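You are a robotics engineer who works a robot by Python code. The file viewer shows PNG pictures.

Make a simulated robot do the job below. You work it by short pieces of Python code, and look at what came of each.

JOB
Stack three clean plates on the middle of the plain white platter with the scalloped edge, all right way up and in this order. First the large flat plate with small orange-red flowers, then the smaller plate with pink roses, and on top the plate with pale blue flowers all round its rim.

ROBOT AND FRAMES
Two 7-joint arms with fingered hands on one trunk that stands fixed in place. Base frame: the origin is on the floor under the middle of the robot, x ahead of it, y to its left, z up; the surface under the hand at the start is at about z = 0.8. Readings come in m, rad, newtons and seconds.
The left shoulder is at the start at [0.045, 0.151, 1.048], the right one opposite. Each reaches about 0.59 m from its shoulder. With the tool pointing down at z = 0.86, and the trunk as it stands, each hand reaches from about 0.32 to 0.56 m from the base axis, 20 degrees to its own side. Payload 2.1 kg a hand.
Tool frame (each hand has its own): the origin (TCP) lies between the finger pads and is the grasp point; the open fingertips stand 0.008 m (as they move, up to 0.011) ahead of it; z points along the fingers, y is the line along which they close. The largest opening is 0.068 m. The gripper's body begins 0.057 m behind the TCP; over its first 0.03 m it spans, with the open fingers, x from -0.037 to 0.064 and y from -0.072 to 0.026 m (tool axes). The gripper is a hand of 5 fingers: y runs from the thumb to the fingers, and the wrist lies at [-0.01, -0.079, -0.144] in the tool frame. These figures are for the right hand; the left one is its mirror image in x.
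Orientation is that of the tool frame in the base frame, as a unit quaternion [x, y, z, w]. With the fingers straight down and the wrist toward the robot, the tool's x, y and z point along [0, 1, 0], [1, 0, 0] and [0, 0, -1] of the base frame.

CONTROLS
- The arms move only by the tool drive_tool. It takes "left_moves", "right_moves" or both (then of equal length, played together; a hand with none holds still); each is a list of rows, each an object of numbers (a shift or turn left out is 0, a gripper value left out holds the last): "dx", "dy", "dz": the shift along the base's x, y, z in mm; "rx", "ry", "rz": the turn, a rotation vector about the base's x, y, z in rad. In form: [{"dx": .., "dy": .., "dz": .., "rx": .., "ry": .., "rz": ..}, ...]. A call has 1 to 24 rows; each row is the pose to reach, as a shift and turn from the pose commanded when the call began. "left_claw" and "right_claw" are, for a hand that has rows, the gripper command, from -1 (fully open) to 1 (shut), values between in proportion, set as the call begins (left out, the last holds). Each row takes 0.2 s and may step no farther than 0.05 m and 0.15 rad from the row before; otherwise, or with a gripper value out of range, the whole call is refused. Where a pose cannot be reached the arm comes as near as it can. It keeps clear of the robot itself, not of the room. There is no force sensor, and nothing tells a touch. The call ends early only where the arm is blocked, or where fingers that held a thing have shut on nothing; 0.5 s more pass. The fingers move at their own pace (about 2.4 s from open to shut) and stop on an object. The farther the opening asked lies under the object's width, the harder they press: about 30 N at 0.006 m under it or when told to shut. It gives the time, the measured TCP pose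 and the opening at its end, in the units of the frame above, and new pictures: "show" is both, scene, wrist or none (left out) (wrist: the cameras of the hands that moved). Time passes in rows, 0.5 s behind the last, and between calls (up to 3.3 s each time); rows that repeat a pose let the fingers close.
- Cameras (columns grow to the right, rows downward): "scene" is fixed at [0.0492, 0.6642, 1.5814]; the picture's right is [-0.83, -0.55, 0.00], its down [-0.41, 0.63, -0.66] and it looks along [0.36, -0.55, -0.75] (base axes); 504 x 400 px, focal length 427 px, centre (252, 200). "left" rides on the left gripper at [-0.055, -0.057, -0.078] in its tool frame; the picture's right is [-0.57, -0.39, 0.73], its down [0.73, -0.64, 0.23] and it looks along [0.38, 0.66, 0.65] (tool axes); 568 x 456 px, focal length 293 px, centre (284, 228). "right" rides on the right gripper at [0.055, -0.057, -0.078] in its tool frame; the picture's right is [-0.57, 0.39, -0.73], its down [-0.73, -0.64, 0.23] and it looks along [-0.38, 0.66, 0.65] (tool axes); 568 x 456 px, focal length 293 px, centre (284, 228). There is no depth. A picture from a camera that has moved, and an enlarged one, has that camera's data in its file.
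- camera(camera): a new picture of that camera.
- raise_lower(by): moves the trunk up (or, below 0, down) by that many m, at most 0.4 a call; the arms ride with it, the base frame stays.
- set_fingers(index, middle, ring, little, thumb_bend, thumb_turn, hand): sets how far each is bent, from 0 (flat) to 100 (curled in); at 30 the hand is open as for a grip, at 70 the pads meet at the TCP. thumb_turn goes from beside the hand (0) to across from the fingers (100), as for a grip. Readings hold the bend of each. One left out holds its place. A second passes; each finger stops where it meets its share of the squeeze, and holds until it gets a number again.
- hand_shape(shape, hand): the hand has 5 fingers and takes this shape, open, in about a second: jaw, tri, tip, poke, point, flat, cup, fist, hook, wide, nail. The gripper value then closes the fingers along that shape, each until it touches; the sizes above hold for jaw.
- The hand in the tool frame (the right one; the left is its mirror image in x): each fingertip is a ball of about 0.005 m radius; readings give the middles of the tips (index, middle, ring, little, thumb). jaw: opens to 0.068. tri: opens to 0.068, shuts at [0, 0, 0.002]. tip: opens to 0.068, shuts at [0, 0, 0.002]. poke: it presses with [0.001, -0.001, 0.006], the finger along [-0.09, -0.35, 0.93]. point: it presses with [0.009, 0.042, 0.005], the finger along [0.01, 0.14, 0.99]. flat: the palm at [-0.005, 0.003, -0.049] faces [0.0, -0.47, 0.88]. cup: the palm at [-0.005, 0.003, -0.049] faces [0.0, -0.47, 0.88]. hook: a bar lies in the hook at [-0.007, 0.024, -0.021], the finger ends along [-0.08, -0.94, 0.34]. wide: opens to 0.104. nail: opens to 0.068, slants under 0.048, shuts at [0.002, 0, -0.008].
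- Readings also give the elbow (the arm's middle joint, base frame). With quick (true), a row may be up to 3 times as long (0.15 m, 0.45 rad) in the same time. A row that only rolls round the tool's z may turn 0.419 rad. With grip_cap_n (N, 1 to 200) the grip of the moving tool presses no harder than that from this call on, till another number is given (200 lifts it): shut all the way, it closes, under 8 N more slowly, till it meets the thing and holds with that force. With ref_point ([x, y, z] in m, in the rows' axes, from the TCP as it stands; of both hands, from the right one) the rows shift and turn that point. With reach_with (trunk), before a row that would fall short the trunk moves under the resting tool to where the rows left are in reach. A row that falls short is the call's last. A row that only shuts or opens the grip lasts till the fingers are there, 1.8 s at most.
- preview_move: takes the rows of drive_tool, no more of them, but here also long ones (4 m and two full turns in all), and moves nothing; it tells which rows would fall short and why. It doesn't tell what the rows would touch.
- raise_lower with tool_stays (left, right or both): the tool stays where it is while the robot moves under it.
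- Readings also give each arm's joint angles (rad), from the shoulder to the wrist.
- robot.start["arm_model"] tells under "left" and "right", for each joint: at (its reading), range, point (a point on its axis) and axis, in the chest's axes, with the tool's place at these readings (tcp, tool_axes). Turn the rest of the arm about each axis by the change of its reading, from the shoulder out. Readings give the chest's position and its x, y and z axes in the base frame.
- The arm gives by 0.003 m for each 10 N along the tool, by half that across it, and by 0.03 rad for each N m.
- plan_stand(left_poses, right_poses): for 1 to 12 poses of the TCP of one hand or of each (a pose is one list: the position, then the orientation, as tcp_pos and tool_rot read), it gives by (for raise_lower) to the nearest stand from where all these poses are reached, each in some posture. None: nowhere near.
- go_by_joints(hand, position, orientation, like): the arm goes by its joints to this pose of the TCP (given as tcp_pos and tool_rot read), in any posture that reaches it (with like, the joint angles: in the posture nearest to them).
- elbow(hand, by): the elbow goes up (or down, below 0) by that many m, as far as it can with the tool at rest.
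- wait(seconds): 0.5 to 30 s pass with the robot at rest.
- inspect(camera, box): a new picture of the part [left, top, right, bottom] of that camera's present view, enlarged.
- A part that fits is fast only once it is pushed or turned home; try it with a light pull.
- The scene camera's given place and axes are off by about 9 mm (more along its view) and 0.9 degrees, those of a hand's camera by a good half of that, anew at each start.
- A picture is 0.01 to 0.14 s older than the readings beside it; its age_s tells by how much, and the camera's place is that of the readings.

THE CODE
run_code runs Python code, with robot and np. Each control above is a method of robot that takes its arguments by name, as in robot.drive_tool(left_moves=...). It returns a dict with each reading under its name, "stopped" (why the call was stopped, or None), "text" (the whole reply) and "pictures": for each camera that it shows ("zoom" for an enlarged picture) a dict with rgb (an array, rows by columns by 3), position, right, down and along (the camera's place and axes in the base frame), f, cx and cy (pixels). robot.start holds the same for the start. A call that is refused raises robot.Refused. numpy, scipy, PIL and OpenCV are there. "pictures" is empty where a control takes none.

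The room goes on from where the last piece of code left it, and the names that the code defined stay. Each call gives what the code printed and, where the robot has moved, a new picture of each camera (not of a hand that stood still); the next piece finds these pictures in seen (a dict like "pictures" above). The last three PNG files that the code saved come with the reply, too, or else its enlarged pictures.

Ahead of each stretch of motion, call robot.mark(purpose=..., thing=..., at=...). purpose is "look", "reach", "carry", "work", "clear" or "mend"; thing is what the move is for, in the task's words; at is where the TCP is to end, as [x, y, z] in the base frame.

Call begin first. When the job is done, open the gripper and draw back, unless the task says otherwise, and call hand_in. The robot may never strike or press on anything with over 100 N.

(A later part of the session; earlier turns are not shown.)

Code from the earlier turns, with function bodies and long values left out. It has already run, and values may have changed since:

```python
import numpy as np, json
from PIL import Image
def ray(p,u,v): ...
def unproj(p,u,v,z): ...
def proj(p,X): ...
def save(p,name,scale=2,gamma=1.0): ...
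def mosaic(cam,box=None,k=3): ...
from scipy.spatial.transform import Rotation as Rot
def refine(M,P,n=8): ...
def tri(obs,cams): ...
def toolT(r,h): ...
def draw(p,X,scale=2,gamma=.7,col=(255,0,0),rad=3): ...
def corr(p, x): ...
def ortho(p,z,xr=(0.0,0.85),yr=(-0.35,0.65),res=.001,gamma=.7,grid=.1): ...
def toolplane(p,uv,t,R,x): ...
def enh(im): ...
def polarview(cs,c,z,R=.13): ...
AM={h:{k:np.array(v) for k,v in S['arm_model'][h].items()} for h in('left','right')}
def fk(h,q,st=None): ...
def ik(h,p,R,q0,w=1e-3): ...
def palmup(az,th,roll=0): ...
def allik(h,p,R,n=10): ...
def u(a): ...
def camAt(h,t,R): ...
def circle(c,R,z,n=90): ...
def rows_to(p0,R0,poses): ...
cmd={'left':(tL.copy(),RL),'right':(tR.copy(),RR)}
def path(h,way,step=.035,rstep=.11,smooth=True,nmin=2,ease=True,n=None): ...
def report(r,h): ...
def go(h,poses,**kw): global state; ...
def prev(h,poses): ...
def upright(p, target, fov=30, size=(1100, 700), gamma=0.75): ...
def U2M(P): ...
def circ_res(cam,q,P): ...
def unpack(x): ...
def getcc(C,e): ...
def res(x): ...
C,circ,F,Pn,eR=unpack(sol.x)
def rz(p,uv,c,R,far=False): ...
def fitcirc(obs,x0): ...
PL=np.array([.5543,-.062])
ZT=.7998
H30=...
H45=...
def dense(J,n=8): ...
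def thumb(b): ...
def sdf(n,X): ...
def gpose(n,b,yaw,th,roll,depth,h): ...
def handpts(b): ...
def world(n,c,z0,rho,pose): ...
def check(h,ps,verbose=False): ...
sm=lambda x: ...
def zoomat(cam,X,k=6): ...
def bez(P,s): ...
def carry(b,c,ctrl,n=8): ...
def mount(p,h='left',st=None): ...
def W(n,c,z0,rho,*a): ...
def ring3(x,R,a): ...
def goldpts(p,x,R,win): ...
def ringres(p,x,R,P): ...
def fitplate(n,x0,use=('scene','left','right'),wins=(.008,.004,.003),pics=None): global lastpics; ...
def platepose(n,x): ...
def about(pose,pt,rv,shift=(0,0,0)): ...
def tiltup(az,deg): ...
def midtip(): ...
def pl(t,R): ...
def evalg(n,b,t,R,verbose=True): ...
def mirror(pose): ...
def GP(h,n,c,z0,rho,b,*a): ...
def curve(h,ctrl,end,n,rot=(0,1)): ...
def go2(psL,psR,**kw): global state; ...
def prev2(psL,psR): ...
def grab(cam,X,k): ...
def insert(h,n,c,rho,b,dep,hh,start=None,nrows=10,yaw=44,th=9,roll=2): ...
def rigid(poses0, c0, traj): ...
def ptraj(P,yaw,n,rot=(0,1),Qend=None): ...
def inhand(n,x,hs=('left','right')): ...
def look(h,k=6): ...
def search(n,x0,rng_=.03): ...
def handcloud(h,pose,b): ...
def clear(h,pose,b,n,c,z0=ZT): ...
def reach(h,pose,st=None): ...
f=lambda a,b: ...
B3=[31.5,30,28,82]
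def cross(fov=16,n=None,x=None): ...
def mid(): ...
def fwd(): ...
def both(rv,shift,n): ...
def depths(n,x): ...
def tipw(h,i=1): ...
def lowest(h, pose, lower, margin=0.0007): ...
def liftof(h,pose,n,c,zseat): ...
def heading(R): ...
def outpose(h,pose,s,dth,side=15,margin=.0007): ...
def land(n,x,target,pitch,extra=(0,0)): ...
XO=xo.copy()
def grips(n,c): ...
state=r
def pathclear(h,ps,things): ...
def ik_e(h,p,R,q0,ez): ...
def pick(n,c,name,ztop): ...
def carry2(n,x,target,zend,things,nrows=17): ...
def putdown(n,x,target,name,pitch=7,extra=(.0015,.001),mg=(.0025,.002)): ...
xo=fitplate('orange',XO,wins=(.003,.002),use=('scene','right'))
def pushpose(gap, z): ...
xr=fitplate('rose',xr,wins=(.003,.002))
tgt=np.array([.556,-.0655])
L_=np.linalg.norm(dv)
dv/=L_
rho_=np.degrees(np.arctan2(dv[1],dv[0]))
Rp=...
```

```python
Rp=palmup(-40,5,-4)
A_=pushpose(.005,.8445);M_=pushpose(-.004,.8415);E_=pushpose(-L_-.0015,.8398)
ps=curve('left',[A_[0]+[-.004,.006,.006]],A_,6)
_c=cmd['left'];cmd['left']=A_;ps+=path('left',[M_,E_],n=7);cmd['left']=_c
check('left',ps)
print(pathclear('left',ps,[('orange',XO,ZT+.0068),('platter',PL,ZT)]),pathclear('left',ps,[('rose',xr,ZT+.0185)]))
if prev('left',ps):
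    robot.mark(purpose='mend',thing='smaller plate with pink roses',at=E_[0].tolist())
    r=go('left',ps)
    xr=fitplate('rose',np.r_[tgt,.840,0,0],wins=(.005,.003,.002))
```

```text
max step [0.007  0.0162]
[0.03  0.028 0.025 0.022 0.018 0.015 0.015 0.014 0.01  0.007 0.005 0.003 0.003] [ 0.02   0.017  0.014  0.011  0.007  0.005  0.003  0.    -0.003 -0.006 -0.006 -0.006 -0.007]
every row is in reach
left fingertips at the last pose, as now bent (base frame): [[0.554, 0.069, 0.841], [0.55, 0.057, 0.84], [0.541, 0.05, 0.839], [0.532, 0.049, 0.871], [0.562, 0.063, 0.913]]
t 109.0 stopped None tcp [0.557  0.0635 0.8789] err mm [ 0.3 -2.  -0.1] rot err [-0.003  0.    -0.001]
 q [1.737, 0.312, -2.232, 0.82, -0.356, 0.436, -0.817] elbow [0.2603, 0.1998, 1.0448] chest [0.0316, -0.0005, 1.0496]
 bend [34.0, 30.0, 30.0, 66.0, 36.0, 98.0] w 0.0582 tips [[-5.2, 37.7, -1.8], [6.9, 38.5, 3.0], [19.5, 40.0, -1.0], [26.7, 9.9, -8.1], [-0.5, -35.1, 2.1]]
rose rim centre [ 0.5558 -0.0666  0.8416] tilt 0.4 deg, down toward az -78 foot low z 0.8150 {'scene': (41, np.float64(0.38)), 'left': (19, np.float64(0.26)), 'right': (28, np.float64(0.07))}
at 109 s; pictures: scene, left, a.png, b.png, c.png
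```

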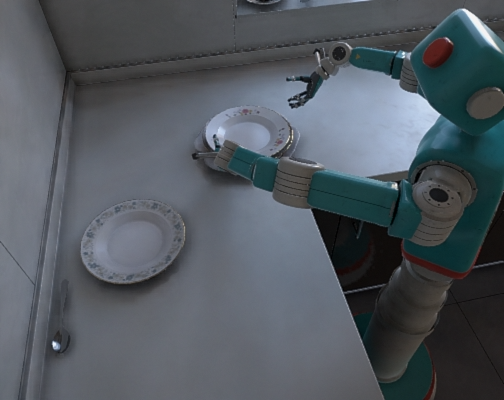

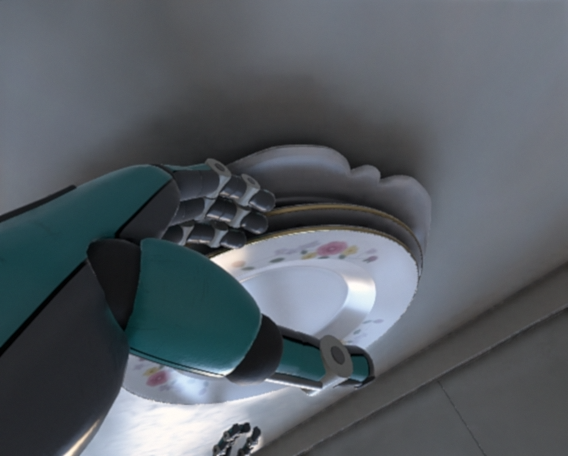

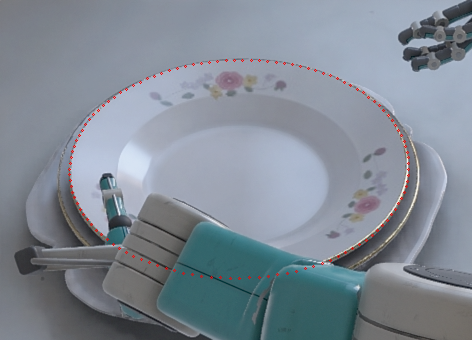

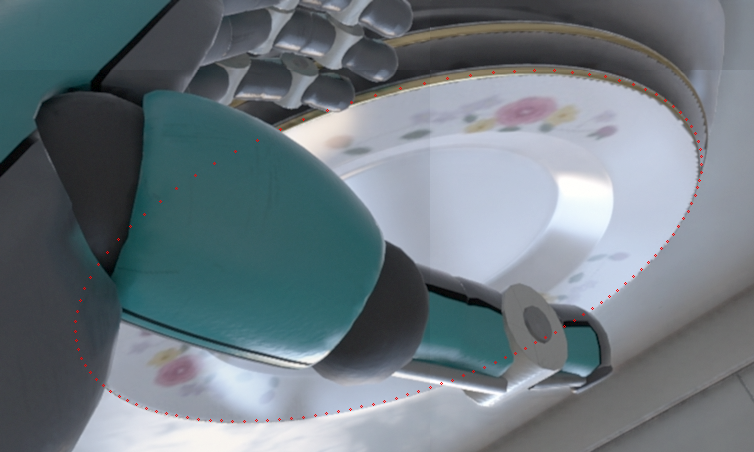

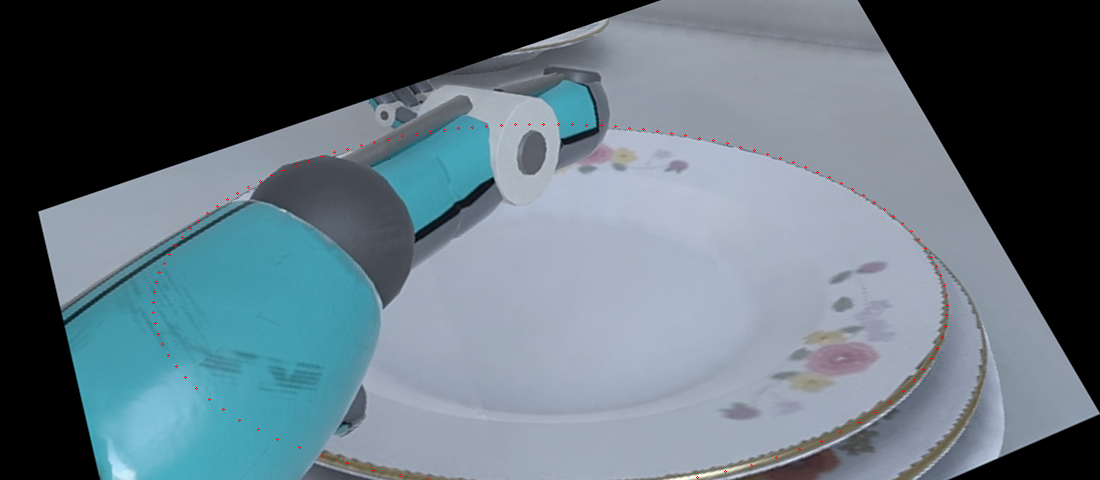

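```python
xo=fitplate('orange',np.r_[XO[:2],.831,0,0],wins=(.003,.002))
Z=grab('scene',ring3(np.r_[circ['blue'][:3],0,0],.14,np.linspace(0,6.28,40)),5)
Image.fromarray(draw(Z,ring3(np.r_[circ['blue'][:3],0,0],.1143,np.linspace(0,6.28,80)),1,rad=1)).save('d.png')
print(circ)
for h in ('left','right'): print(AM[h]['range'])
print(fk('left',np.zeros(7))[2][:2],fk('right',np.zeros(7))[2][:2])
```

```text
orange rim centre [ 0.558  -0.0691  0.8316] tilt 0.3 deg, down toward az -77 foot low z 0.8071 {'scene': (34, np.float64(0.14)), 'left': (18, np.float64(0.29)), 'right': (26, np.float64(0.04))}
{'blue': array([0.5779, 0.3552, 0.8257, 0.1138]), 'rose': array([0.4225, 0.1693, 0.8258, 0.114 ]), 'orange': array([0.2545, 0.3408, 0.8241, 0.1216])}
[[-1.1519  2.9671]
 [-0.4014  2.5656]
 [-2.5656  2.5656]
 [ 0.0349  2.5133]
 [-2.8623  2.8623]
 [-2.0071  2.0071]
 [-3.002   3.002 ]]
[[-1.1519  2.9671]
 [-0.4014  2.5656]
 [-2.5656  2.5656]
 [ 0.0349  2.5133]
 [-2.8623  2.8623]
 [-2.0071  2.0071]
 [-3.002   3.002 ]]
[[0.0472 0.0889 1.0479]
 [0.0472 0.1481 1.048 ]] [[ 0.0473 -0.0944  1.0474]
 [ 0.0473 -0.1536  1.0472]]
at 109 s; pictures: b.png, c.png, d.png
```

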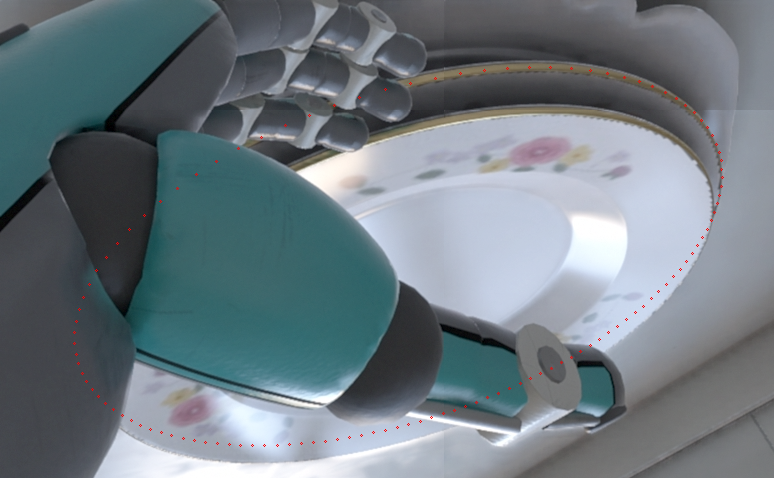

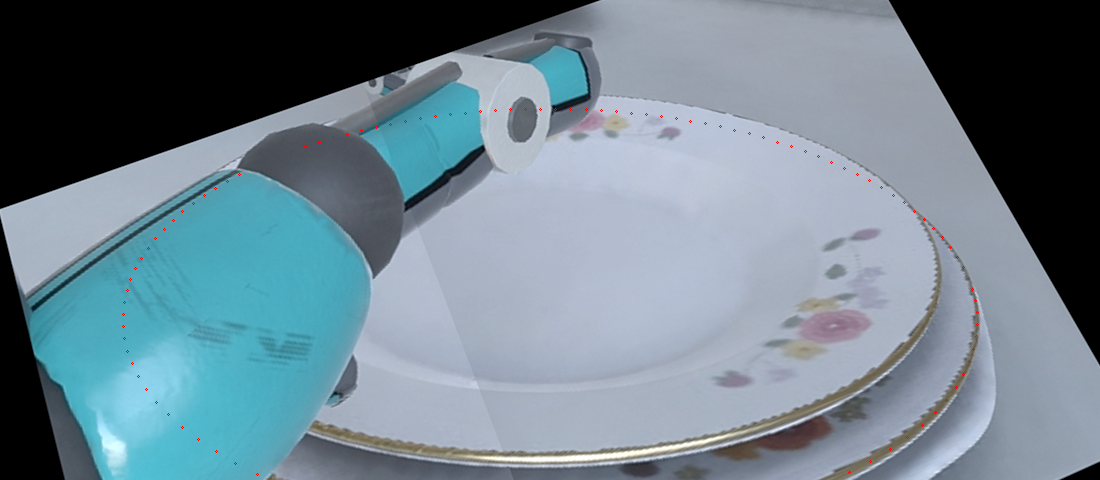

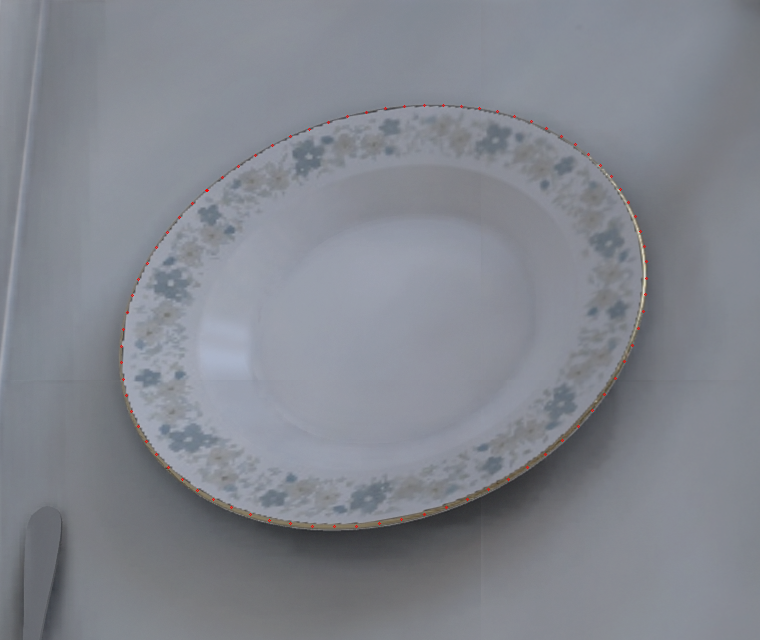

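```python
XO=np.r_[(XO[:2]+xo[:2])/2,.8313];XR=xr.copy()
things=[('platter',PL,ZT),('orange',XO,ZT+.0072),('rose',XR,ZT+.0152)]
cb=circ['blue'].copy()
def lst(P): return np.r_[P[0],P[1].as_quat()].tolist()
gL,gR,dL,dR,pL,pR=grips('blue',cb)
print(robot.plan_stand(left_poses=[lst(gL)],right_poses=[lst(gR)])['text'])
for cx,cy in((.4225,.1693),(.42,.2),(.44,.2),(.46,.2),(.42,.22),(.44,.22),(.42,.24),(.40,.24),(.44,.24)):
    gL,gR,dL,dR,pL,pR=grips('blue',np.r_[cx,cy,cb[2:]])
    print(cx,cy,'reach',round(reach('left',gL),3),round(reach('right',gR),3),'clear',pathclear('right',[pR,gR],things),'pR',pR[0].round(3),'pL',pL[0].round(3),heading(pL[1]),heading(pR[1]))
print(H30,H45)
```

```text
by: None
0.4225 0.1693 reach 0.342 0.321 clear [0.018 0.028] pR [0.41  0.03  0.852] pL [0.388 0.304 0.852] -38.000000000000014 47.0
0.42 0.2 reach 0.36 0.331 clear [0.038 0.046] pR [0.407 0.061 0.852] pL [0.386 0.335 0.852] -38.000000000000014 47.0
0.44 0.2 reach 0.374 0.348 clear [0.022 0.031] pR [0.427 0.061 0.852] pL [0.406 0.335 0.852] -38.000000000000014 47.0
0.46 0.2 reach 0.388 0.365 clear [0.007 0.017] pR [0.447 0.061 0.852] pL [0.426 0.335 0.852] -38.000000000000014 47.0
0.42 0.22 reach 0.374 0.341 clear [0.048 0.059] pR [0.407 0.081 0.852] pL [0.386 0.355 0.852] -38.000000000000014 47.0
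0.44 0.22 reach 0.387 0.357 clear [0.031 0.044] pR [0.427 0.081 0.852] pL [0.406 0.355 0.852] -38.000000000000014 47.0
0.42 0.24 reach 0.388 0.351 clear [0.058 0.072] pR [0.407 0.101 0.852] pL [0.386 0.375 0.852] -38.000000000000014 47.0
0.4 0.24 reach 0.376 0.336 clear [0.075 0.087] pR [0.387 0.101 0.852] pL [0.366 0.375 0.852] -38.000000000000014 47.0
0.44 0.24 reach 0.401 0.367 clear [0.043 0.058] pR [0.427 0.101 0.852] pL [0.406 0.375 0.852] -38.000000000000014 47.0
[[[  6.   20.  -50. ]
  [  5.5  29.3 -23.7]
  [  4.5  34.7  -7.8]
  [  4.4  38.    1.9]]

 [[ -6.   22.  -49. ]
  [ -7.   41.  -26. ]
  [ -7.   42.   -8.3]
  [ -7.   39.3   3. ]]

 [[-17.   21.  -51. ]
  [-18.   36.5 -28.4]
  [-18.   39.5 -11.7]
  [-18.   39.    0. ]]

 [[-28.   17.  -53. ]
  [-28.   26.  -32.5]
  [-28.   32.  -21.3]
  [-28.2  37.4 -12.6]]] [[[  6.   20.  -50. ]
  [  5.5  30.7 -24.3]
  [  4.5  29.5  -7.5]
  [  4.1  26.7   3. ]]

 [[ -6.   22.  -49. ]
  [ -7.   37.5 -24. ]
  [ -7.   33.3  -7.2]
  [ -7.   26.5   2.6]]

 [[-17.   21.  -51. ]
  [-18.   36.  -28. ]
  [-18.   32.5 -10.4]
  [-18.   26.3   0. ]]

 [[-28.   17.  -53. ]
  [-28.   25.  -32. ]
  [-28.   26.5 -18.8]
  [-28.   27.5  -9. ]]]
at 109 s; pictures: scene
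```

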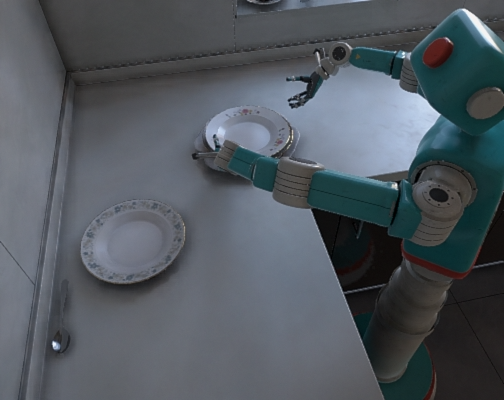

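```python
CB=np.array([.43,.205]);dd=CB-cb[:2];Ld=np.linalg.norm(dd);dd/=Ld;print(dd,Ld)
Rd=palmup(20,-2,0);t0_=np.array([.007,.070,-.014])
hov=(np.r_[cb[:2]+.052*dd,.842]-Rd.apply(t0_),Rd)
low=(np.r_[cb[:2]+.052*dd,.814]-Rd.apply(t0_),Rd)
end=(np.r_[CB+.064*dd,.814]-Rd.apply(t0_),Rd)
print(hov[0],[round(reach('left',P_),3) for P_ in(hov,low,end)])
p0=cmd['left'][0]
ps=curve('left',[p0+[-.012,.035,.004],p0+[-.015,.08,.04]],hov,14,rot=(.06,1))
check('left',ps);print(pathclear('left',ps,things),pathclear('left',ps,[('blue',cb,ZT)]))
prev('left',ps+[low,((low[0]+end[0])/2,Rd),end])
q=np.array(state['left_joint angles'])
for P_ in ps[::3]+[hov,low,end]:
    q,e=ik('left',*P_,q);print(q.round(2),round(e,4))
```

```text
[-0.7016 -0.7125] 0.21082540563486654
[0.5499 0.3287 0.9124] [np.float64(0.389), np.float64(0.394), np.float64(0.229)]
max step [0.0243 0.1015]
[0.005 0.014 0.021 0.035 0.055 0.076 0.098 0.12  0.143 0.161 0.178 0.191 0.2   0.204] [0.133 0.124 0.114 0.103 0.092 0.076 0.059 0.046 0.04  0.04  0.044 0.047 0.049 0.049]
every row is in reach
left fingertips at the last pose, as now bent (base frame): [[0.391, 0.173, 0.846], [0.4, 0.163, 0.845], [0.401, 0.15, 0.845], [0.396, 0.141, 0.874], [0.394, 0.169, 0.919]]
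[ 1.74  0.34 -2.22  0.81 -0.36  0.47 -0.84] 0.0
[ 1.95  0.48 -2.46  1.14 -0.32  0.22 -0.67] 0.0
[ 1.96  0.68 -2.34  1.29 -1.77  0.26  0.76] 0.0001
[ 1.91  0.77 -2.24  1.24 -2.15  0.43  1.15] 0.0
[ 1.85  0.75 -2.23  1.07 -2.2   0.5   1.29] 0.0
[ 1.84  0.74 -2.22  1.05 -2.2   0.51  1.3 ] 0.0
[ 1.74  0.71 -2.21  0.98 -2.29  0.46  1.39] 0.0
[ 1.79  0.79 -2.14  2.24 -2.74  1.53  2.08] 0.0
at 109 s; pictures: scene
```

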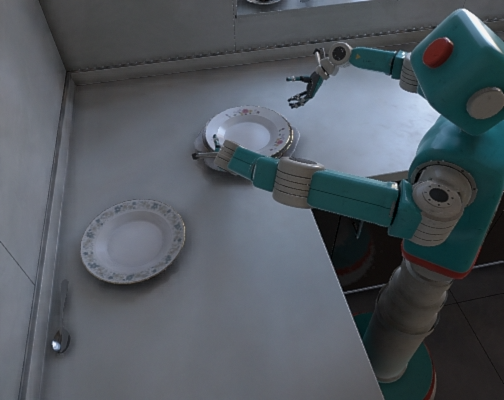

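```python
ps=curve('left',[p0+[-.012,.035,.004],p0+[-.015,.08,.04]],hov,14,rot=(.06,1))
sN=np.r_[0,np.cumsum([np.linalg.norm(b_[0]-a_[0]) for a_,b_ in zip([cmd['left']]+ps[:-1],ps)])][1:];sN/=sN[-1]
ps=[(p_,Rot.from_rotvec(tiltup(heading(R_),8*np.sin(np.pi*s_)))*R_) for (p_,R_),s_ in zip(ps,sN)]
check('left',ps);print(pathclear('left',ps,things),pathclear('left',ps,[('blue',cb,ZT)]))
q=np.array(state['left_joint angles']);Q=[]
for P_ in ps:
    q,e=ik('left',*P_,q);Q.append(q)
Q=np.array(Q);print(Q[:,4].round(2),Q[:,5].round(2))
if Q[:,5].min()>.25 and prev('left',ps):
    robot.mark(purpose='reach',thing='plate with pale blue flowers',at=low[0].tolist())
    r=go('left',ps)
    state=robot.set_fingers(hand='left',index=0,middle=0,ring=0);report(state,'left')
```

```text
max step [0.0243 0.1102]
[0.004 0.014 0.021 0.034 0.053 0.074 0.096 0.119 0.141 0.159 0.177 0.191 0.2   0.204] [0.133 0.124 0.113 0.101 0.088 0.076 0.059 0.047 0.039 0.038 0.043 0.046 0.048 0.049]
[-0.35 -0.36 -0.36 -0.34 -0.3  -0.25  0.    0.18  0.34  0.51  0.69  0.85  0.96  1.01] [ 0.46  0.43  0.28  0.13 -0.   -0.1  -0.18 -0.24 -0.29 -0.33 -0.36 -0.38 -0.39 -0.39]
at 109 s; pictures: none, as the robot has not moved
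```

```python
ps=curve('left',[p0+[-.012,.035,.004],p0+[-.015,.08,.04]],hov,14,rot=(.06,1))
ps=[(p_,Rot.from_rotvec(tiltup(heading(R_),-9*np.sin(np.pi*s_**.7)))*R_) for (p_,R_),s_ in zip(ps,sN)]
check('left',ps);print(pathclear('left',ps,things),pathclear('left',ps,[('blue',cb,ZT)]))
q=np.array(state['left_joint angles']);Q=[]
for P_ in ps:
    q,e=ik('left',*P_,q);Q.append(q)
Q=np.array(Q);print(Q[:,4].round(2),Q[:,5].round(2))
if Q[:,5].min()>.25 and prev('left',ps):
    robot.mark(purpose='reach',thing='plate with pale blue flowers',at=low[0].tolist())
    r=go('left',ps)
    state=robot.set_fingers(hand='left',index=0,middle=0,ring=0);report(state,'left')
```

```text
max step [0.0243 0.1096]
[0.005 0.015 0.022 0.038 0.057 0.078 0.099 0.121 0.143 0.163 0.179 0.192 0.2   0.204] [0.133 0.125 0.117 0.107 0.094 0.075 0.059 0.047 0.041 0.04  0.044 0.047 0.049 0.049]
[-0.36 -0.37 -0.39 -0.39 -0.59 -0.8  -1.03 -1.28 -1.52 -1.75 -1.95 -2.07 -2.12 -2.14] [0.5  0.53 0.47 0.41 0.37 0.35 0.33 0.32 0.32 0.33 0.37 0.4  0.41 0.42]
every row is in reach
left fingertips at the last pose, as now bent (base frame): [[0.548, 0.332, 0.874], [0.556, 0.322, 0.873], [0.557, 0.309, 0.873], [0.552, 0.299, 0.902], [0.551, 0.328, 0.947]]
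t 113.1 stopped None tcp [0.5515 0.3268 0.9125] err mm [ 1.6 -1.9  0.1] rot err [-0.     0.005  0.004]
 q [1.874, 0.707, -2.314, 1.049, -2.183, 0.487, 1.358] elbow [0.2217, 0.2798, 1.0659] chest [0.0312, 0.0007, 1.0506]
 bend [34.0, 30.0, 28.0, 66.0, 36.0, 98.0] w 0.0582 tips [[-5.2, 37.7, -1.8], [6.9, 38.5, 3.0], [17.7, 41.0, 0.6], [26.7, 9.9, -8.1], [-0.5, -35.1, 2.1]]
t 114.2 stopped None tcp [0.5515 0.3268 0.9125] err mm [ 1.6 -1.9  0.1] rot err [-0.     0.005  0.004]
 q [1.876, 0.707, -2.314, 1.049, -2.183, 0.487, 1.358] elbow [0.2217, 0.2798, 1.0659] chest [0.0312, 0.0008, 1.0506]
 bend [0.0, 1.0, 0.0, 66.0, 33.0, 100.0] w 0.0853 tips [[-8.1, 63.8, -16.1], [6.8, 69.4, -12.7], [21.6, 64.1, -16.4], [26.7, 9.9, -8.1], [-0.5, -35.1, 2.1]]
at 114 s; pictures: scene, left
```

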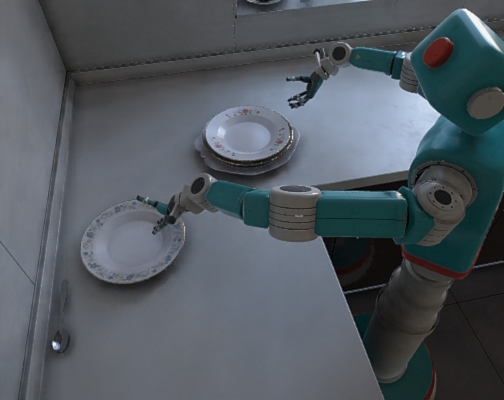

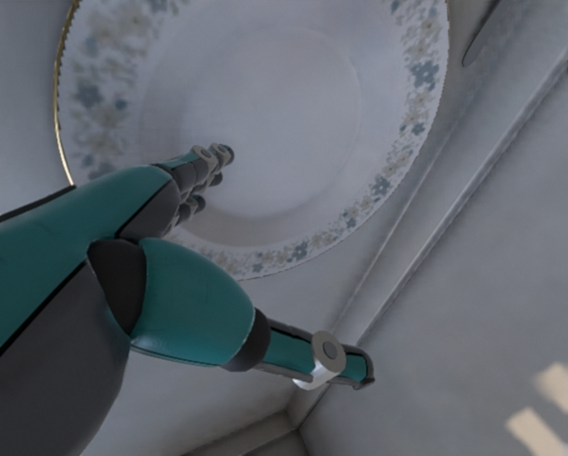

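```python
xr=fitplate('rose',XR,use=('scene','right'),wins=(.003,.002))
xb=fitplate('blue',np.r_[cb[:3],0,0],wins=(.005,.003))
t,R=toolT(state,'left');T=t+R.apply(state['left_fingertips']);print(T.round(4),np.hypot(*(T[:,:2]-xb[:2]).T).round(4))
A=np.linspace(0,6.28,60)
im=lastpics['left']
pts_=np.vstack([np.c_[xb[0]+r_*np.cos(A),xb[1]+r_*np.sin(A),np.full(60,ZT+z_)] for r_,z_ in((.062,.007),(.0815,.0187),(.1143,.026))])
Image.fromarray(draw(im,pts_,1,rad=1)).save('b.png')
Z=grab('scene',ring3(np.r_[PL,.825,0,0],.165,A),6);Image.fromarray(Z['rgb']).save('d.png')
```

```text
rose rim centre [ 0.5553 -0.0656  0.8421] tilt 0.1 deg, down toward az -28 foot low z 0.8159 {'scene': (55, np.float64(0.13)), 'right': (28, np.float64(0.15))}
blue rim centre [0.5782 0.3557 0.8265] tilt 0.7 deg, down toward az 118 foot low z 0.7997 {'scene': (55, np.float64(0.12)), 'left': (16, np.float64(0.96)), 'right': (41, np.float64(0.26))}
[[0.5353 0.3296 0.8483]
 [0.5438 0.3169 0.8427]
 [0.5453 0.3016 0.8479]
 [0.5534 0.2991 0.9023]
 [0.5523 0.3276 0.9476]] [0.0502 0.0519 0.0633 0.0618 0.0382]
at 114 s; pictures: c.png, b.png, d.png
```

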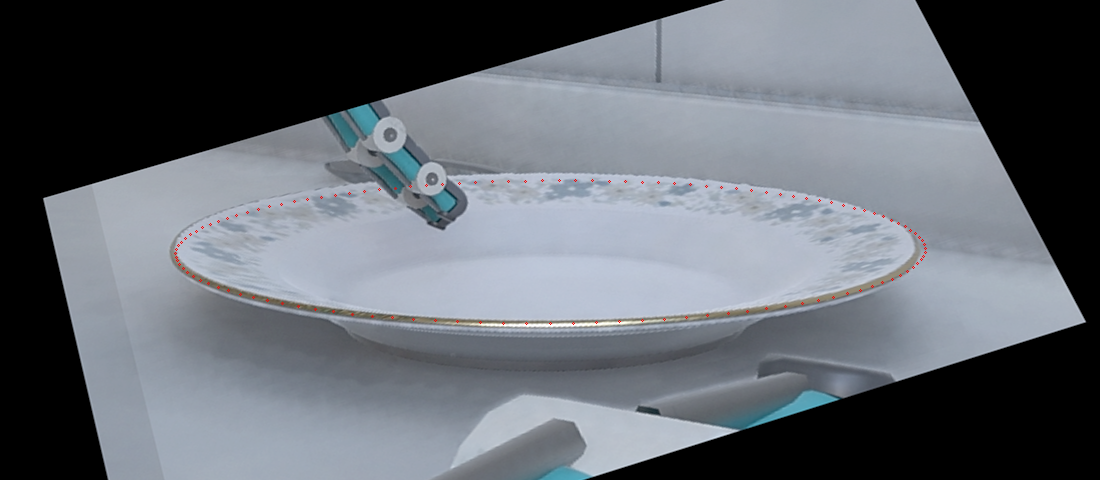

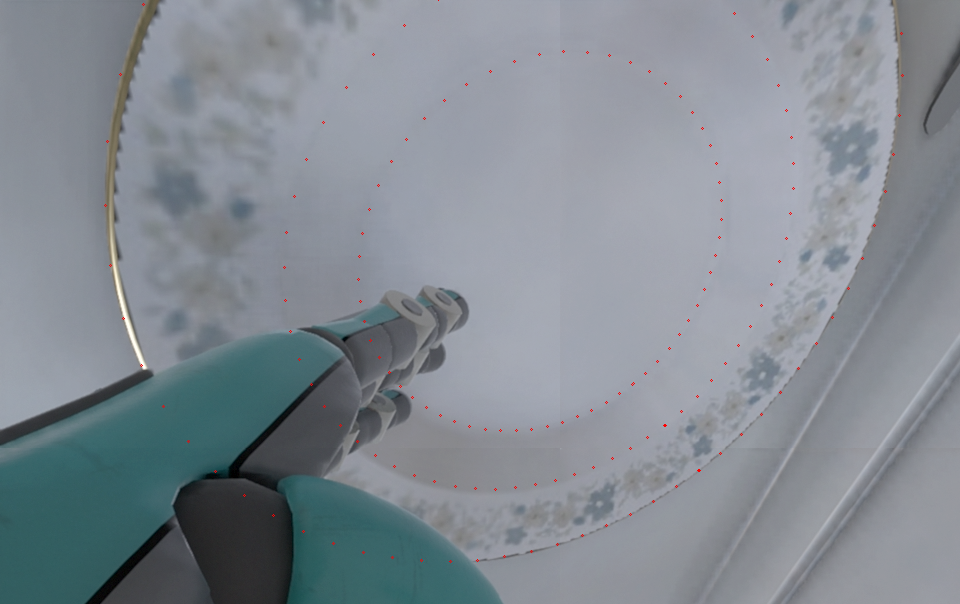

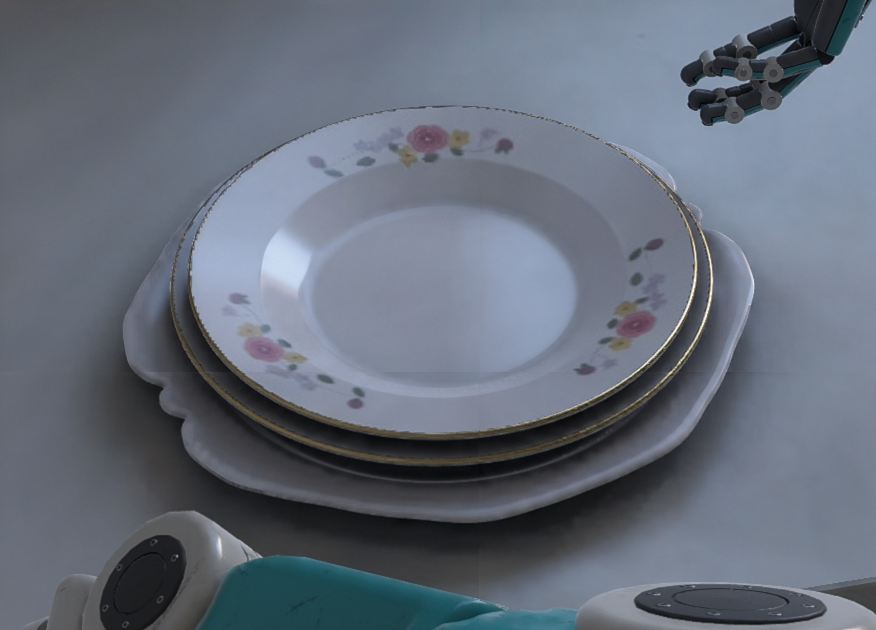

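```python
XR=(XR+xr)/2;things=[('platter',PL,ZT),('orange',XO,ZT+.0072),('rose',XR,ZT+.0157)]
t0_=np.array(state['left_fingertips'][1])
def dragpose(s,z=.8148,hd=20,pt=-2):
    R_=palmup(hd,pt,0);return np.r_[cb[:2]+s*dd,z]-R_.apply(t0_),R_
ps=path('left',[dragpose(.052,.820),dragpose(.056),dragpose(.082)],n=10)
_c=cmd['left'];cmd['left']=ps[-1];endp=dragpose(Ld+.061,hd=10,pt=5)
k=np.arange(14)+.5;v=np.minimum(1,np.minimum(k,14-k)/3.5+.08);ss=np.cumsum(v)/v.sum()
ps2=[dragpose(.082+(Ld+.061-.082)*s,hd=20-10*s,pt=-2+7*s) for s in ss];check('left',ps2);cmd['left']=_c
if prev('left',ps+ps2):
    robot.mark(purpose='work',thing='plate with pale blue flowers',at=endp[0].tolist())
    r=go('left',ps)
    xb=search('blue',np.r_[cb[:2]+.012*dd,.826,0,0],.015);xb=fitplate('blue',xb,use=('scene','left'),wins=(.005,.003))
    mv=(xb[:2]-cb[:2])@dd;print('moved',mv)
    if not r['stopped'] and mv>.012 and np.hypot(*xb[3:])<.04:
        r=go('left',ps2)
        xb=search('blue',np.r_[CB,.826,0,0],.03);xb=fitplate('blue',xb,wins=(.005,.003))
```

```text
max step [0.0166 0.0193]
every row is in reach
left fingertips at the last pose, as now bent (base frame): [[0.382, 0.174, 0.82], [0.387, 0.16, 0.814], [0.387, 0.145, 0.82], [0.4, 0.142, 0.873], [0.409, 0.171, 0.917]]
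t 116.7 stopped None tcp [0.528  0.3059 0.8856] err mm [ 0.3 -0.8  1. ] rot err [ 0.009 -0.011  0.004]
 q [1.742, 0.82, -2.1, 1.286, -2.555, 0.675, 1.569] elbow [0.2136, 0.2941, 1.0457] chest [0.0305, 0.001, 1.0497]
 bend [0.0, 3.0, 2.0, 66.0, 33.0, 100.0] w 0.0851 tips [[-8.1, 63.8, -16.1], [7.6, 67.9, -10.4], [22.0, 61.9, -12.4], [26.7, 9.9, -8.1], [0.3, -33.9, 2.0]]
blue rim centre [0.5733 0.3479 0.8246] tilt 0.1 deg, down toward az -70 foot low z 0.7984 {'scene': (53, np.float64(0.09)), 'left': (12, np.float64(0.18))}
moved 0.008438648254689183
at 117 s; pictures: scene, left, a.png, b.png, c.png
```

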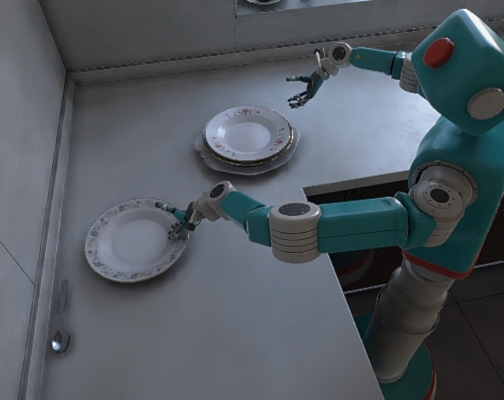

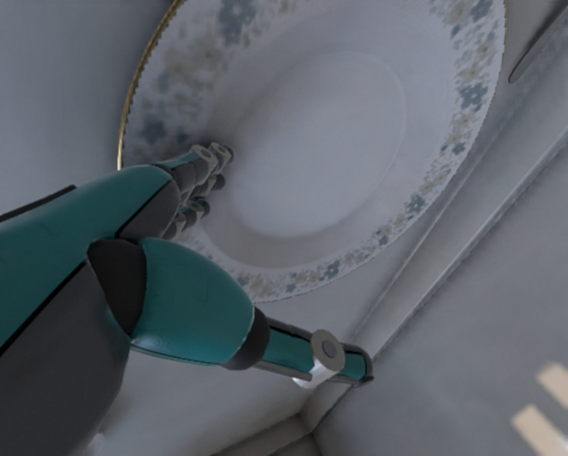

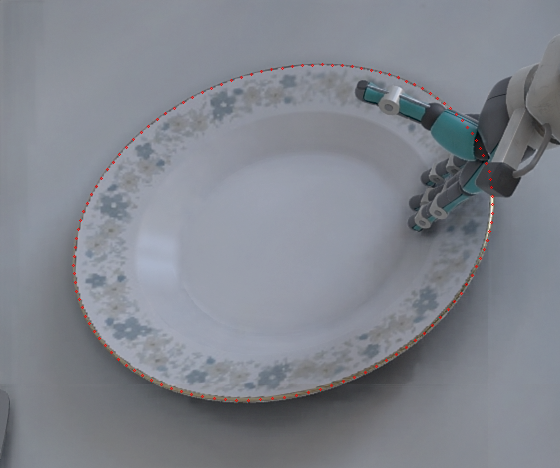

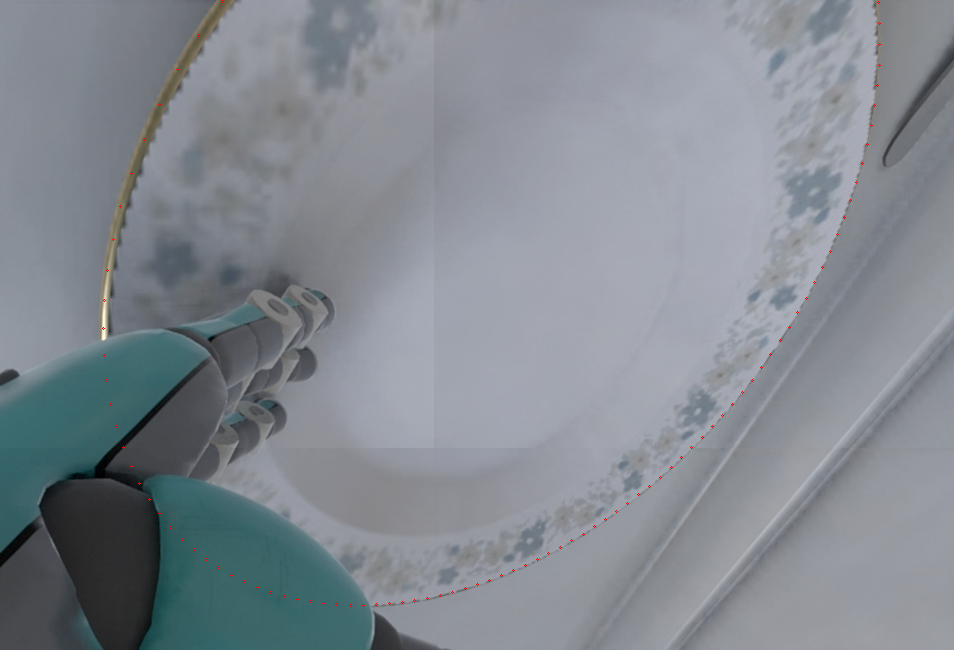

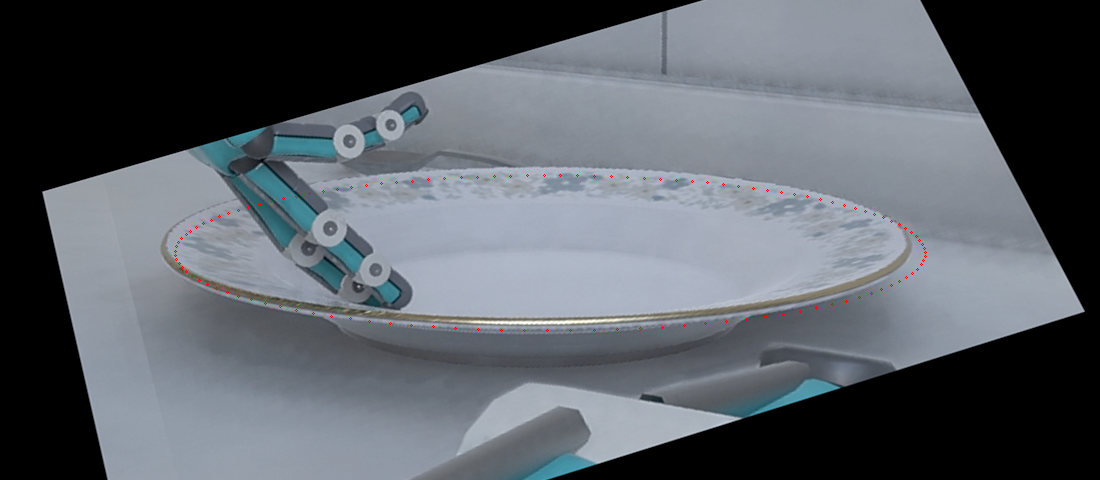

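```python
def dragpose2(s):
    f=(s-.082)/(Ld+.072-.082);g=min(1,(s-.082)/.03)
    R_=palmup(20-6*f,-2+7*f,-7*g);return np.r_[cb[:2]+s*dd,.8148-.002*g]-R_.apply(t0_),R_
def ease(n):
    k=np.arange(n)+.5;v=np.minimum(1,np.minimum(k,n-k)/(n*.25)+.08);return np.cumsum(v)/v.sum()
def tiprel():
    t,R=toolT(state,'left');T=t+R.apply(state['left_fingertips']);rr=np.hypot(*(T[:3,:2]-xb[:2]).T);print('tip R',rr.round(4),'z',T[:3,2].round(4));return rr
psA=[dragpose2(.082+.07*s) for s in ease(7)];psB=[dragpose2(.152+(Ld+.072-.152)*s) for s in ease(11)]
if prev('left',psA+psB):
    robot.mark(purpose='work',thing='plate with pale blue flowers',at=psB[-1][0].tolist())
    r=go('left',psA)
    xb=search('blue',np.r_[cb[:2]+.07*dd,.826,0,0],.025);xb=fitplate('blue',xb,use=('scene','left'),wins=(.005,.003));rr=tiprel()
    if not r['stopped'] and rr[1]<.075 and np.hypot(*xb[3:])<.04:
        r=go('left',psB)
        xb=search('blue',np.r_[CB,.826,0,0],.03);xb=fitplate('blue',xb,wins=(.005,.003));tiprel()
```

```text
every row is in reach
left fingertips at the last pose, as now bent (base frame): [[0.373, 0.167, 0.816], [0.382, 0.152, 0.814], [0.384, 0.139, 0.822], [0.392, 0.142, 0.873], [0.398, 0.177, 0.913]]
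t 118.7 stopped None tcp [0.4787 0.264  0.8838] err mm [-0.5 -1.5  3. ] rot err [ 0.004 -0.009  0.005]
 q [1.744, 1.002, -2.023, 1.724, -2.67, 0.845, 1.721] elbow [0.1837, 0.3258, 1.0449] chest [0.0304, 0.0012, 1.0497]
 bend [0.0, 2.0, 0.0, 66.0, 33.0, 100.0] w 0.0857 tips [[-6.8, 64.5, -16.4], [4.5, 68.1, -11.3], [21.1, 65.9, -16.8], [26.7, 9.9, -8.1], [0.3, -33.9, 2.0]]
blue rim centre [0.5182 0.2966 0.8252] tilt 0.6 deg, down toward az -116 foot low z 0.7984 {'scene': (17, np.float64(0.03))}
tip R [0.0669 0.0667 0.08  ] z [0.8189 0.8167 0.8209]
t 122.0 stopped None tcp [0.3938 0.1707 0.8795] err mm [-0.  -2.2  0. ] rot err [-0.007 -0.005  0.003]
 q [1.768, 0.948, -2.065, 2.267, -2.716, 1.283, 1.969] elbow [0.1918, 0.3155, 1.0501] chest [0.0305, -0.0005, 1.0506]
 bend [0.0, 0.0, 4.0, 66.0, 33.0, 100.0] w 0.085 tips [[-7.8, 64.5, -16.7], [1.0, 68.3, -11.1], [18.3, 61.2, -11.5], [26.7, 9.9, -8.1], [0.3, -33.9, 2.0]]
blue rim centre [0.427  0.1966 0.8266] tilt 0.1 deg, down toward az -116 foot low z 0.8005 {'scene': (48, np.float64(0.08)), 'left': (10, np.float64(1.11)), 'right': (45, np.float64(0.08))}
tip R [0.0631 0.0614 0.0697] z [0.8162 0.8131 0.8224]
at 122 s; pictures: scene, left, a.png, b.png, c.png
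```

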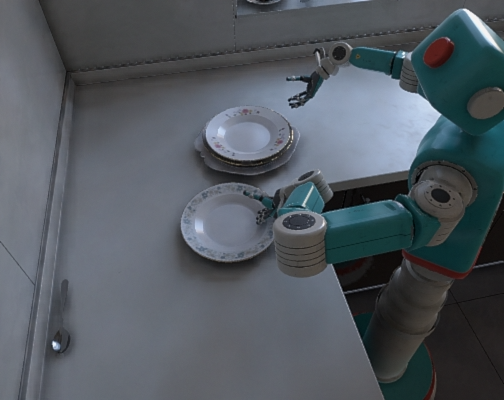

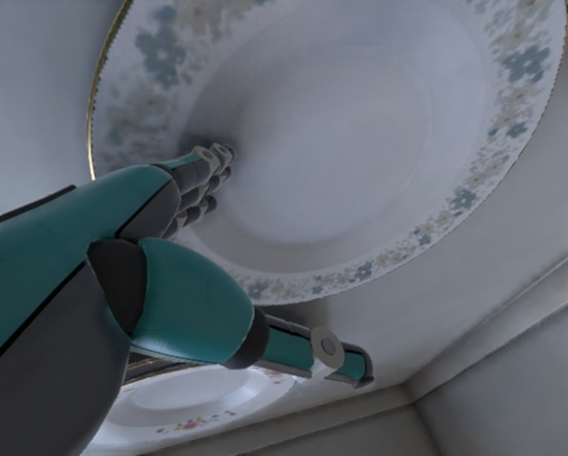

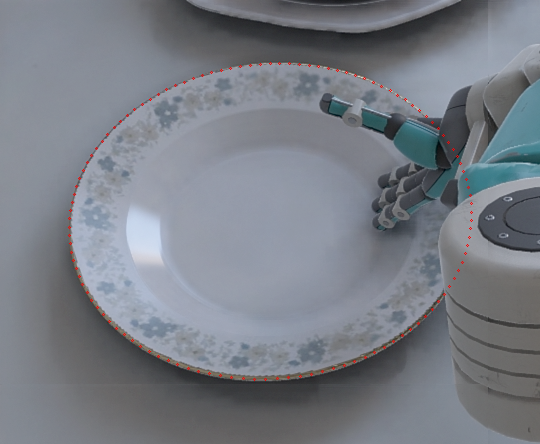

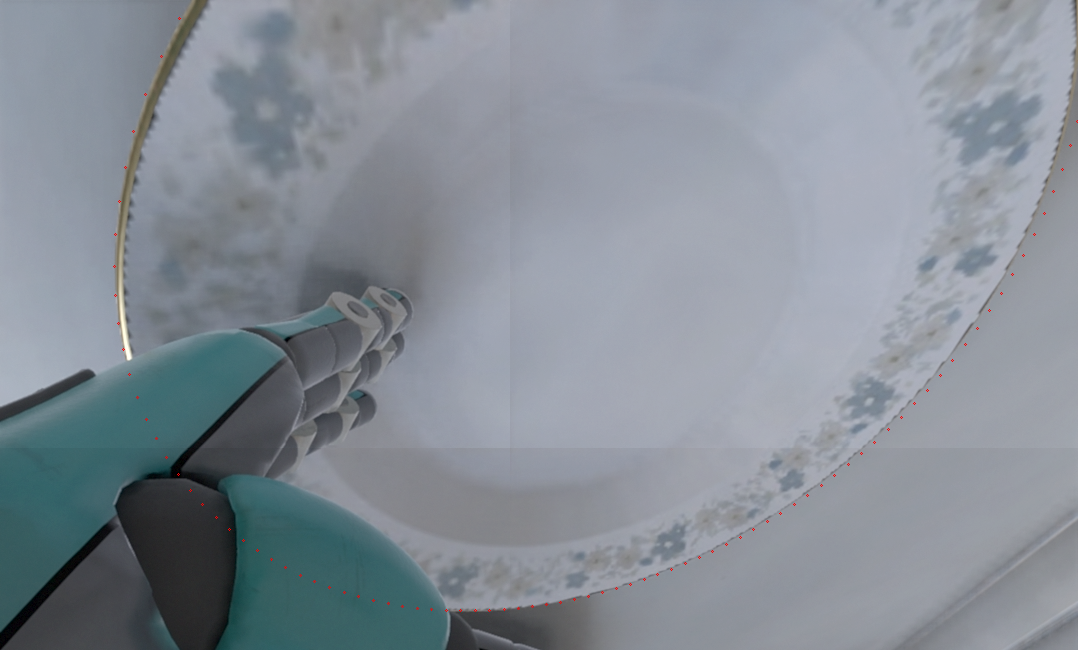

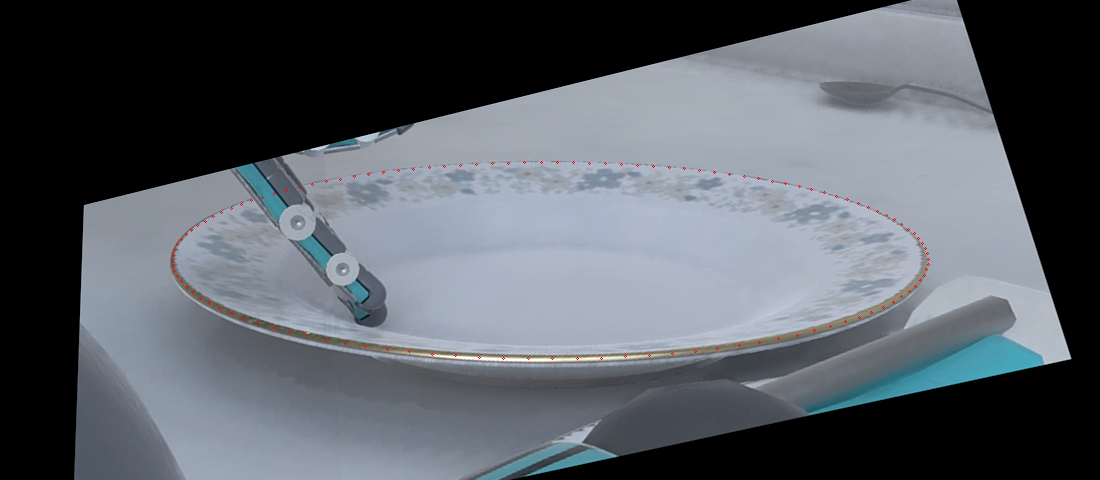

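```python
cB=np.r_[xb[:2],.826,.1143]
gL,gR,dL,dR,pL,pR=grips('blue',cB)
hL=(pL[0]-.006*dL+[0,0,.045],pL[1]);hR=(pR[0]-.002*dR+[0,0,.045],pR[1])
p0=cmd['left'][0];p1=cmd['right'][0]
psL=curve('left',[p0+[.006,.004,.075],hL[0]+[0,0,.06]],hL,15,rot=(.08,1))
psR=curve('right',[p1+[-.06,0,.03],hR[0]+[-.01,-.04,.035]],hR,15)
check('left',psL);check('right',psR)
tp=np.array(state['left_fingertips'])[:3];mc=handpts(B3)[:3,0];FS=np.vstack([mc+(tp-mc)*f for f in np.linspace(0,1,8)])
print(np.array([sdf('blue',p_+R_.apply(FS)-np.r_[cB[:2],ZT]).min()-.005 for p_,R_ in psL]).round(3),(hL[0]+hL[1].apply(tp))[:,2])
print(pathclear('right',psR,things+[('blue',cB,ZT)]))
for h,ps in(('left',psL+[pL,gL]),('right',psR+[pR,gR])):
    q=np.array(state[h+'_joint angles']);Q=[]
    for P_ in ps:
        q,e=ik(h,*P_,q);Q.append(q)
    Q=np.array(Q);print(h,Q[:,4].round(2),Q[:,5].round(2))
prev2(psL+[pL,gL],psR+[pR,gR])
```

```text
max step [0.0179 0.0837]
max step [0.0264 0.0147]
[0.005 0.013 0.025 0.038 0.048 0.05  0.051 0.048 0.044 0.037 0.032 0.03  0.028 0.025 0.024] [0.8318 0.8288 0.8374]
[0.032 0.037 0.038 0.036 0.034 0.034 0.035 0.036 0.037 0.04  0.045 0.048 0.045 0.034 0.029]
left [-2.68 -2.65 -2.61 -2.57 -2.49 -2.37 -2.18 -1.92 -1.6  -1.29 -1.   -0.73 -0.54 -0.43 -0.39 -0.11 -0.12] [1.26 1.26 1.21 1.09 0.95 0.81 0.7  0.62 0.59 0.6  0.66 0.74 0.8  0.84 0.85 0.79 0.63]
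right [-1.1  -1.12 -1.17 -1.26 -1.37 -1.49 -1.63 -1.78 -1.93 -2.07 -2.18 -2.29 -2.35 -2.39 -2.41 -2.53 -2.52] [0.9  0.87 0.81 0.75 0.7  0.66 0.64 0.63 0.65 0.68 0.72 0.75 0.77 0.77 0.76 0.66 0.65]
every row is in reach
at 122 s; pictures: scene
```

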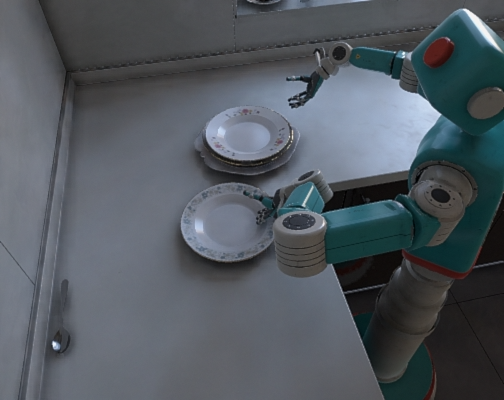

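```python
robot.mark(purpose='reach',thing='plate with pale blue flowers',at=gR[0].tolist())
r=go2(psL,psR)
if not r['stopped']:
    for h in('left','right'):
        state=robot.set_fingers(hand=h,index=31,middle=30,ring=28,little=60)
    for h in('left','right'): report(state,h)
    xb=search('blue',np.r_[cB[:3],0,0],.012);xb=fitplate('blue',xb,wins=(.005,.003))
```

```text
t 126.2 stopped None tcp [0.3894 0.3352 0.8976] err mm [-0.4 -1.8  0.6] rot err [ 0.003 -0.002  0.005]
 q [1.93, 1.499, -2.169, 1.374, -0.452, 0.806, -1.354] elbow [0.0836, 0.3683, 1.0414] chest [0.0307, 0.0017, 1.0496]
 bend [0.0, 0.0, 0.0, 66.0, 33.0, 100.0] w 0.0848 tips [[-7.8, 64.5, -16.7], [7.0, 69.6, -12.2], [21.6, 65.3, -16.3], [26.7, 9.9, -8.1], [-0.1, -35.2, 2.6]]
t 126.2 stopped None tcp [0.4128 0.0568 0.8966] err mm [-0.8  0.9 -0.4] rot err [ 0.001 -0.001 -0.005]
 q [1.4, 0.527, -1.553, 1.873, -2.438, 0.719, 0.862] elbow [0.2395, -0.2386, 0.9882] chest [0.0307, 0.0017, 1.0496]
 bend [35.0, 30.0, 28.0, 62.0, 36.0, 98.0] w 0.0522 tips [[4.8, 33.1, 4.2], [-6.2, 39.2, 3.2], [-18.1, 41.1, -0.2], [-24.7, 13.5, -7.1], [0.1, -34.3, 2.2]]
t 128.8 stopped None tcp [0.3894 0.3353 0.8976] err mm [-0.4 -1.7  0.6] rot err [ 0.003 -0.002  0.005]
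 q [1.93, 1.499, -2.169, 1.374, -0.452, 0.806, -1.354] elbow [0.0836, 0.3683, 1.0414] chest [0.0307, 0.0017, 1.0496]
 bend [30.0, 14.0, 28.0, 60.0, 36.0, 98.0] w 0.0575 tips [[-3.5, 38.5, 2.0], [7.2, 54.6, 0.6], [17.5, 40.4, -0.3], [28.2, 13.9, -8.8], [0.4, -34.5, 2.0]]
t 128.8 stopped None tcp [0.4136 0.0556 0.8958] err mm [ 0.  -0.3 -1.2] rot err [ 0.003 -0.001 -0.003]
 q [1.4, 0.534, -1.553, 1.873, -2.431, 0.714, 0.857] elbow [0.2391, -0.2418, 0.9911] chest [0.0307, 0.0017, 1.0496]
 bend [31.0, 30.0, 28.0, 60.0, 36.0, 98.0] w 0.0573 tips [[3.8, 37.9, 2.0], [-6.2, 39.2, 3.2], [-18.1, 41.1, -0.2], [-28.5, 15.4, -7.7], [0.1, -34.3, 2.2]]
blue rim centre [0.4266 0.1967 0.8267] tilt 0.6 deg, down toward az -67 foot low z 0.7999 {'scene': (59, np.float64(0.23)), 'left': (21, np.float64(0.6)), 'right': (22, np.float64(0.07))}
at 129 s; pictures: scene, right, left, a.png, b.png, c.png
```

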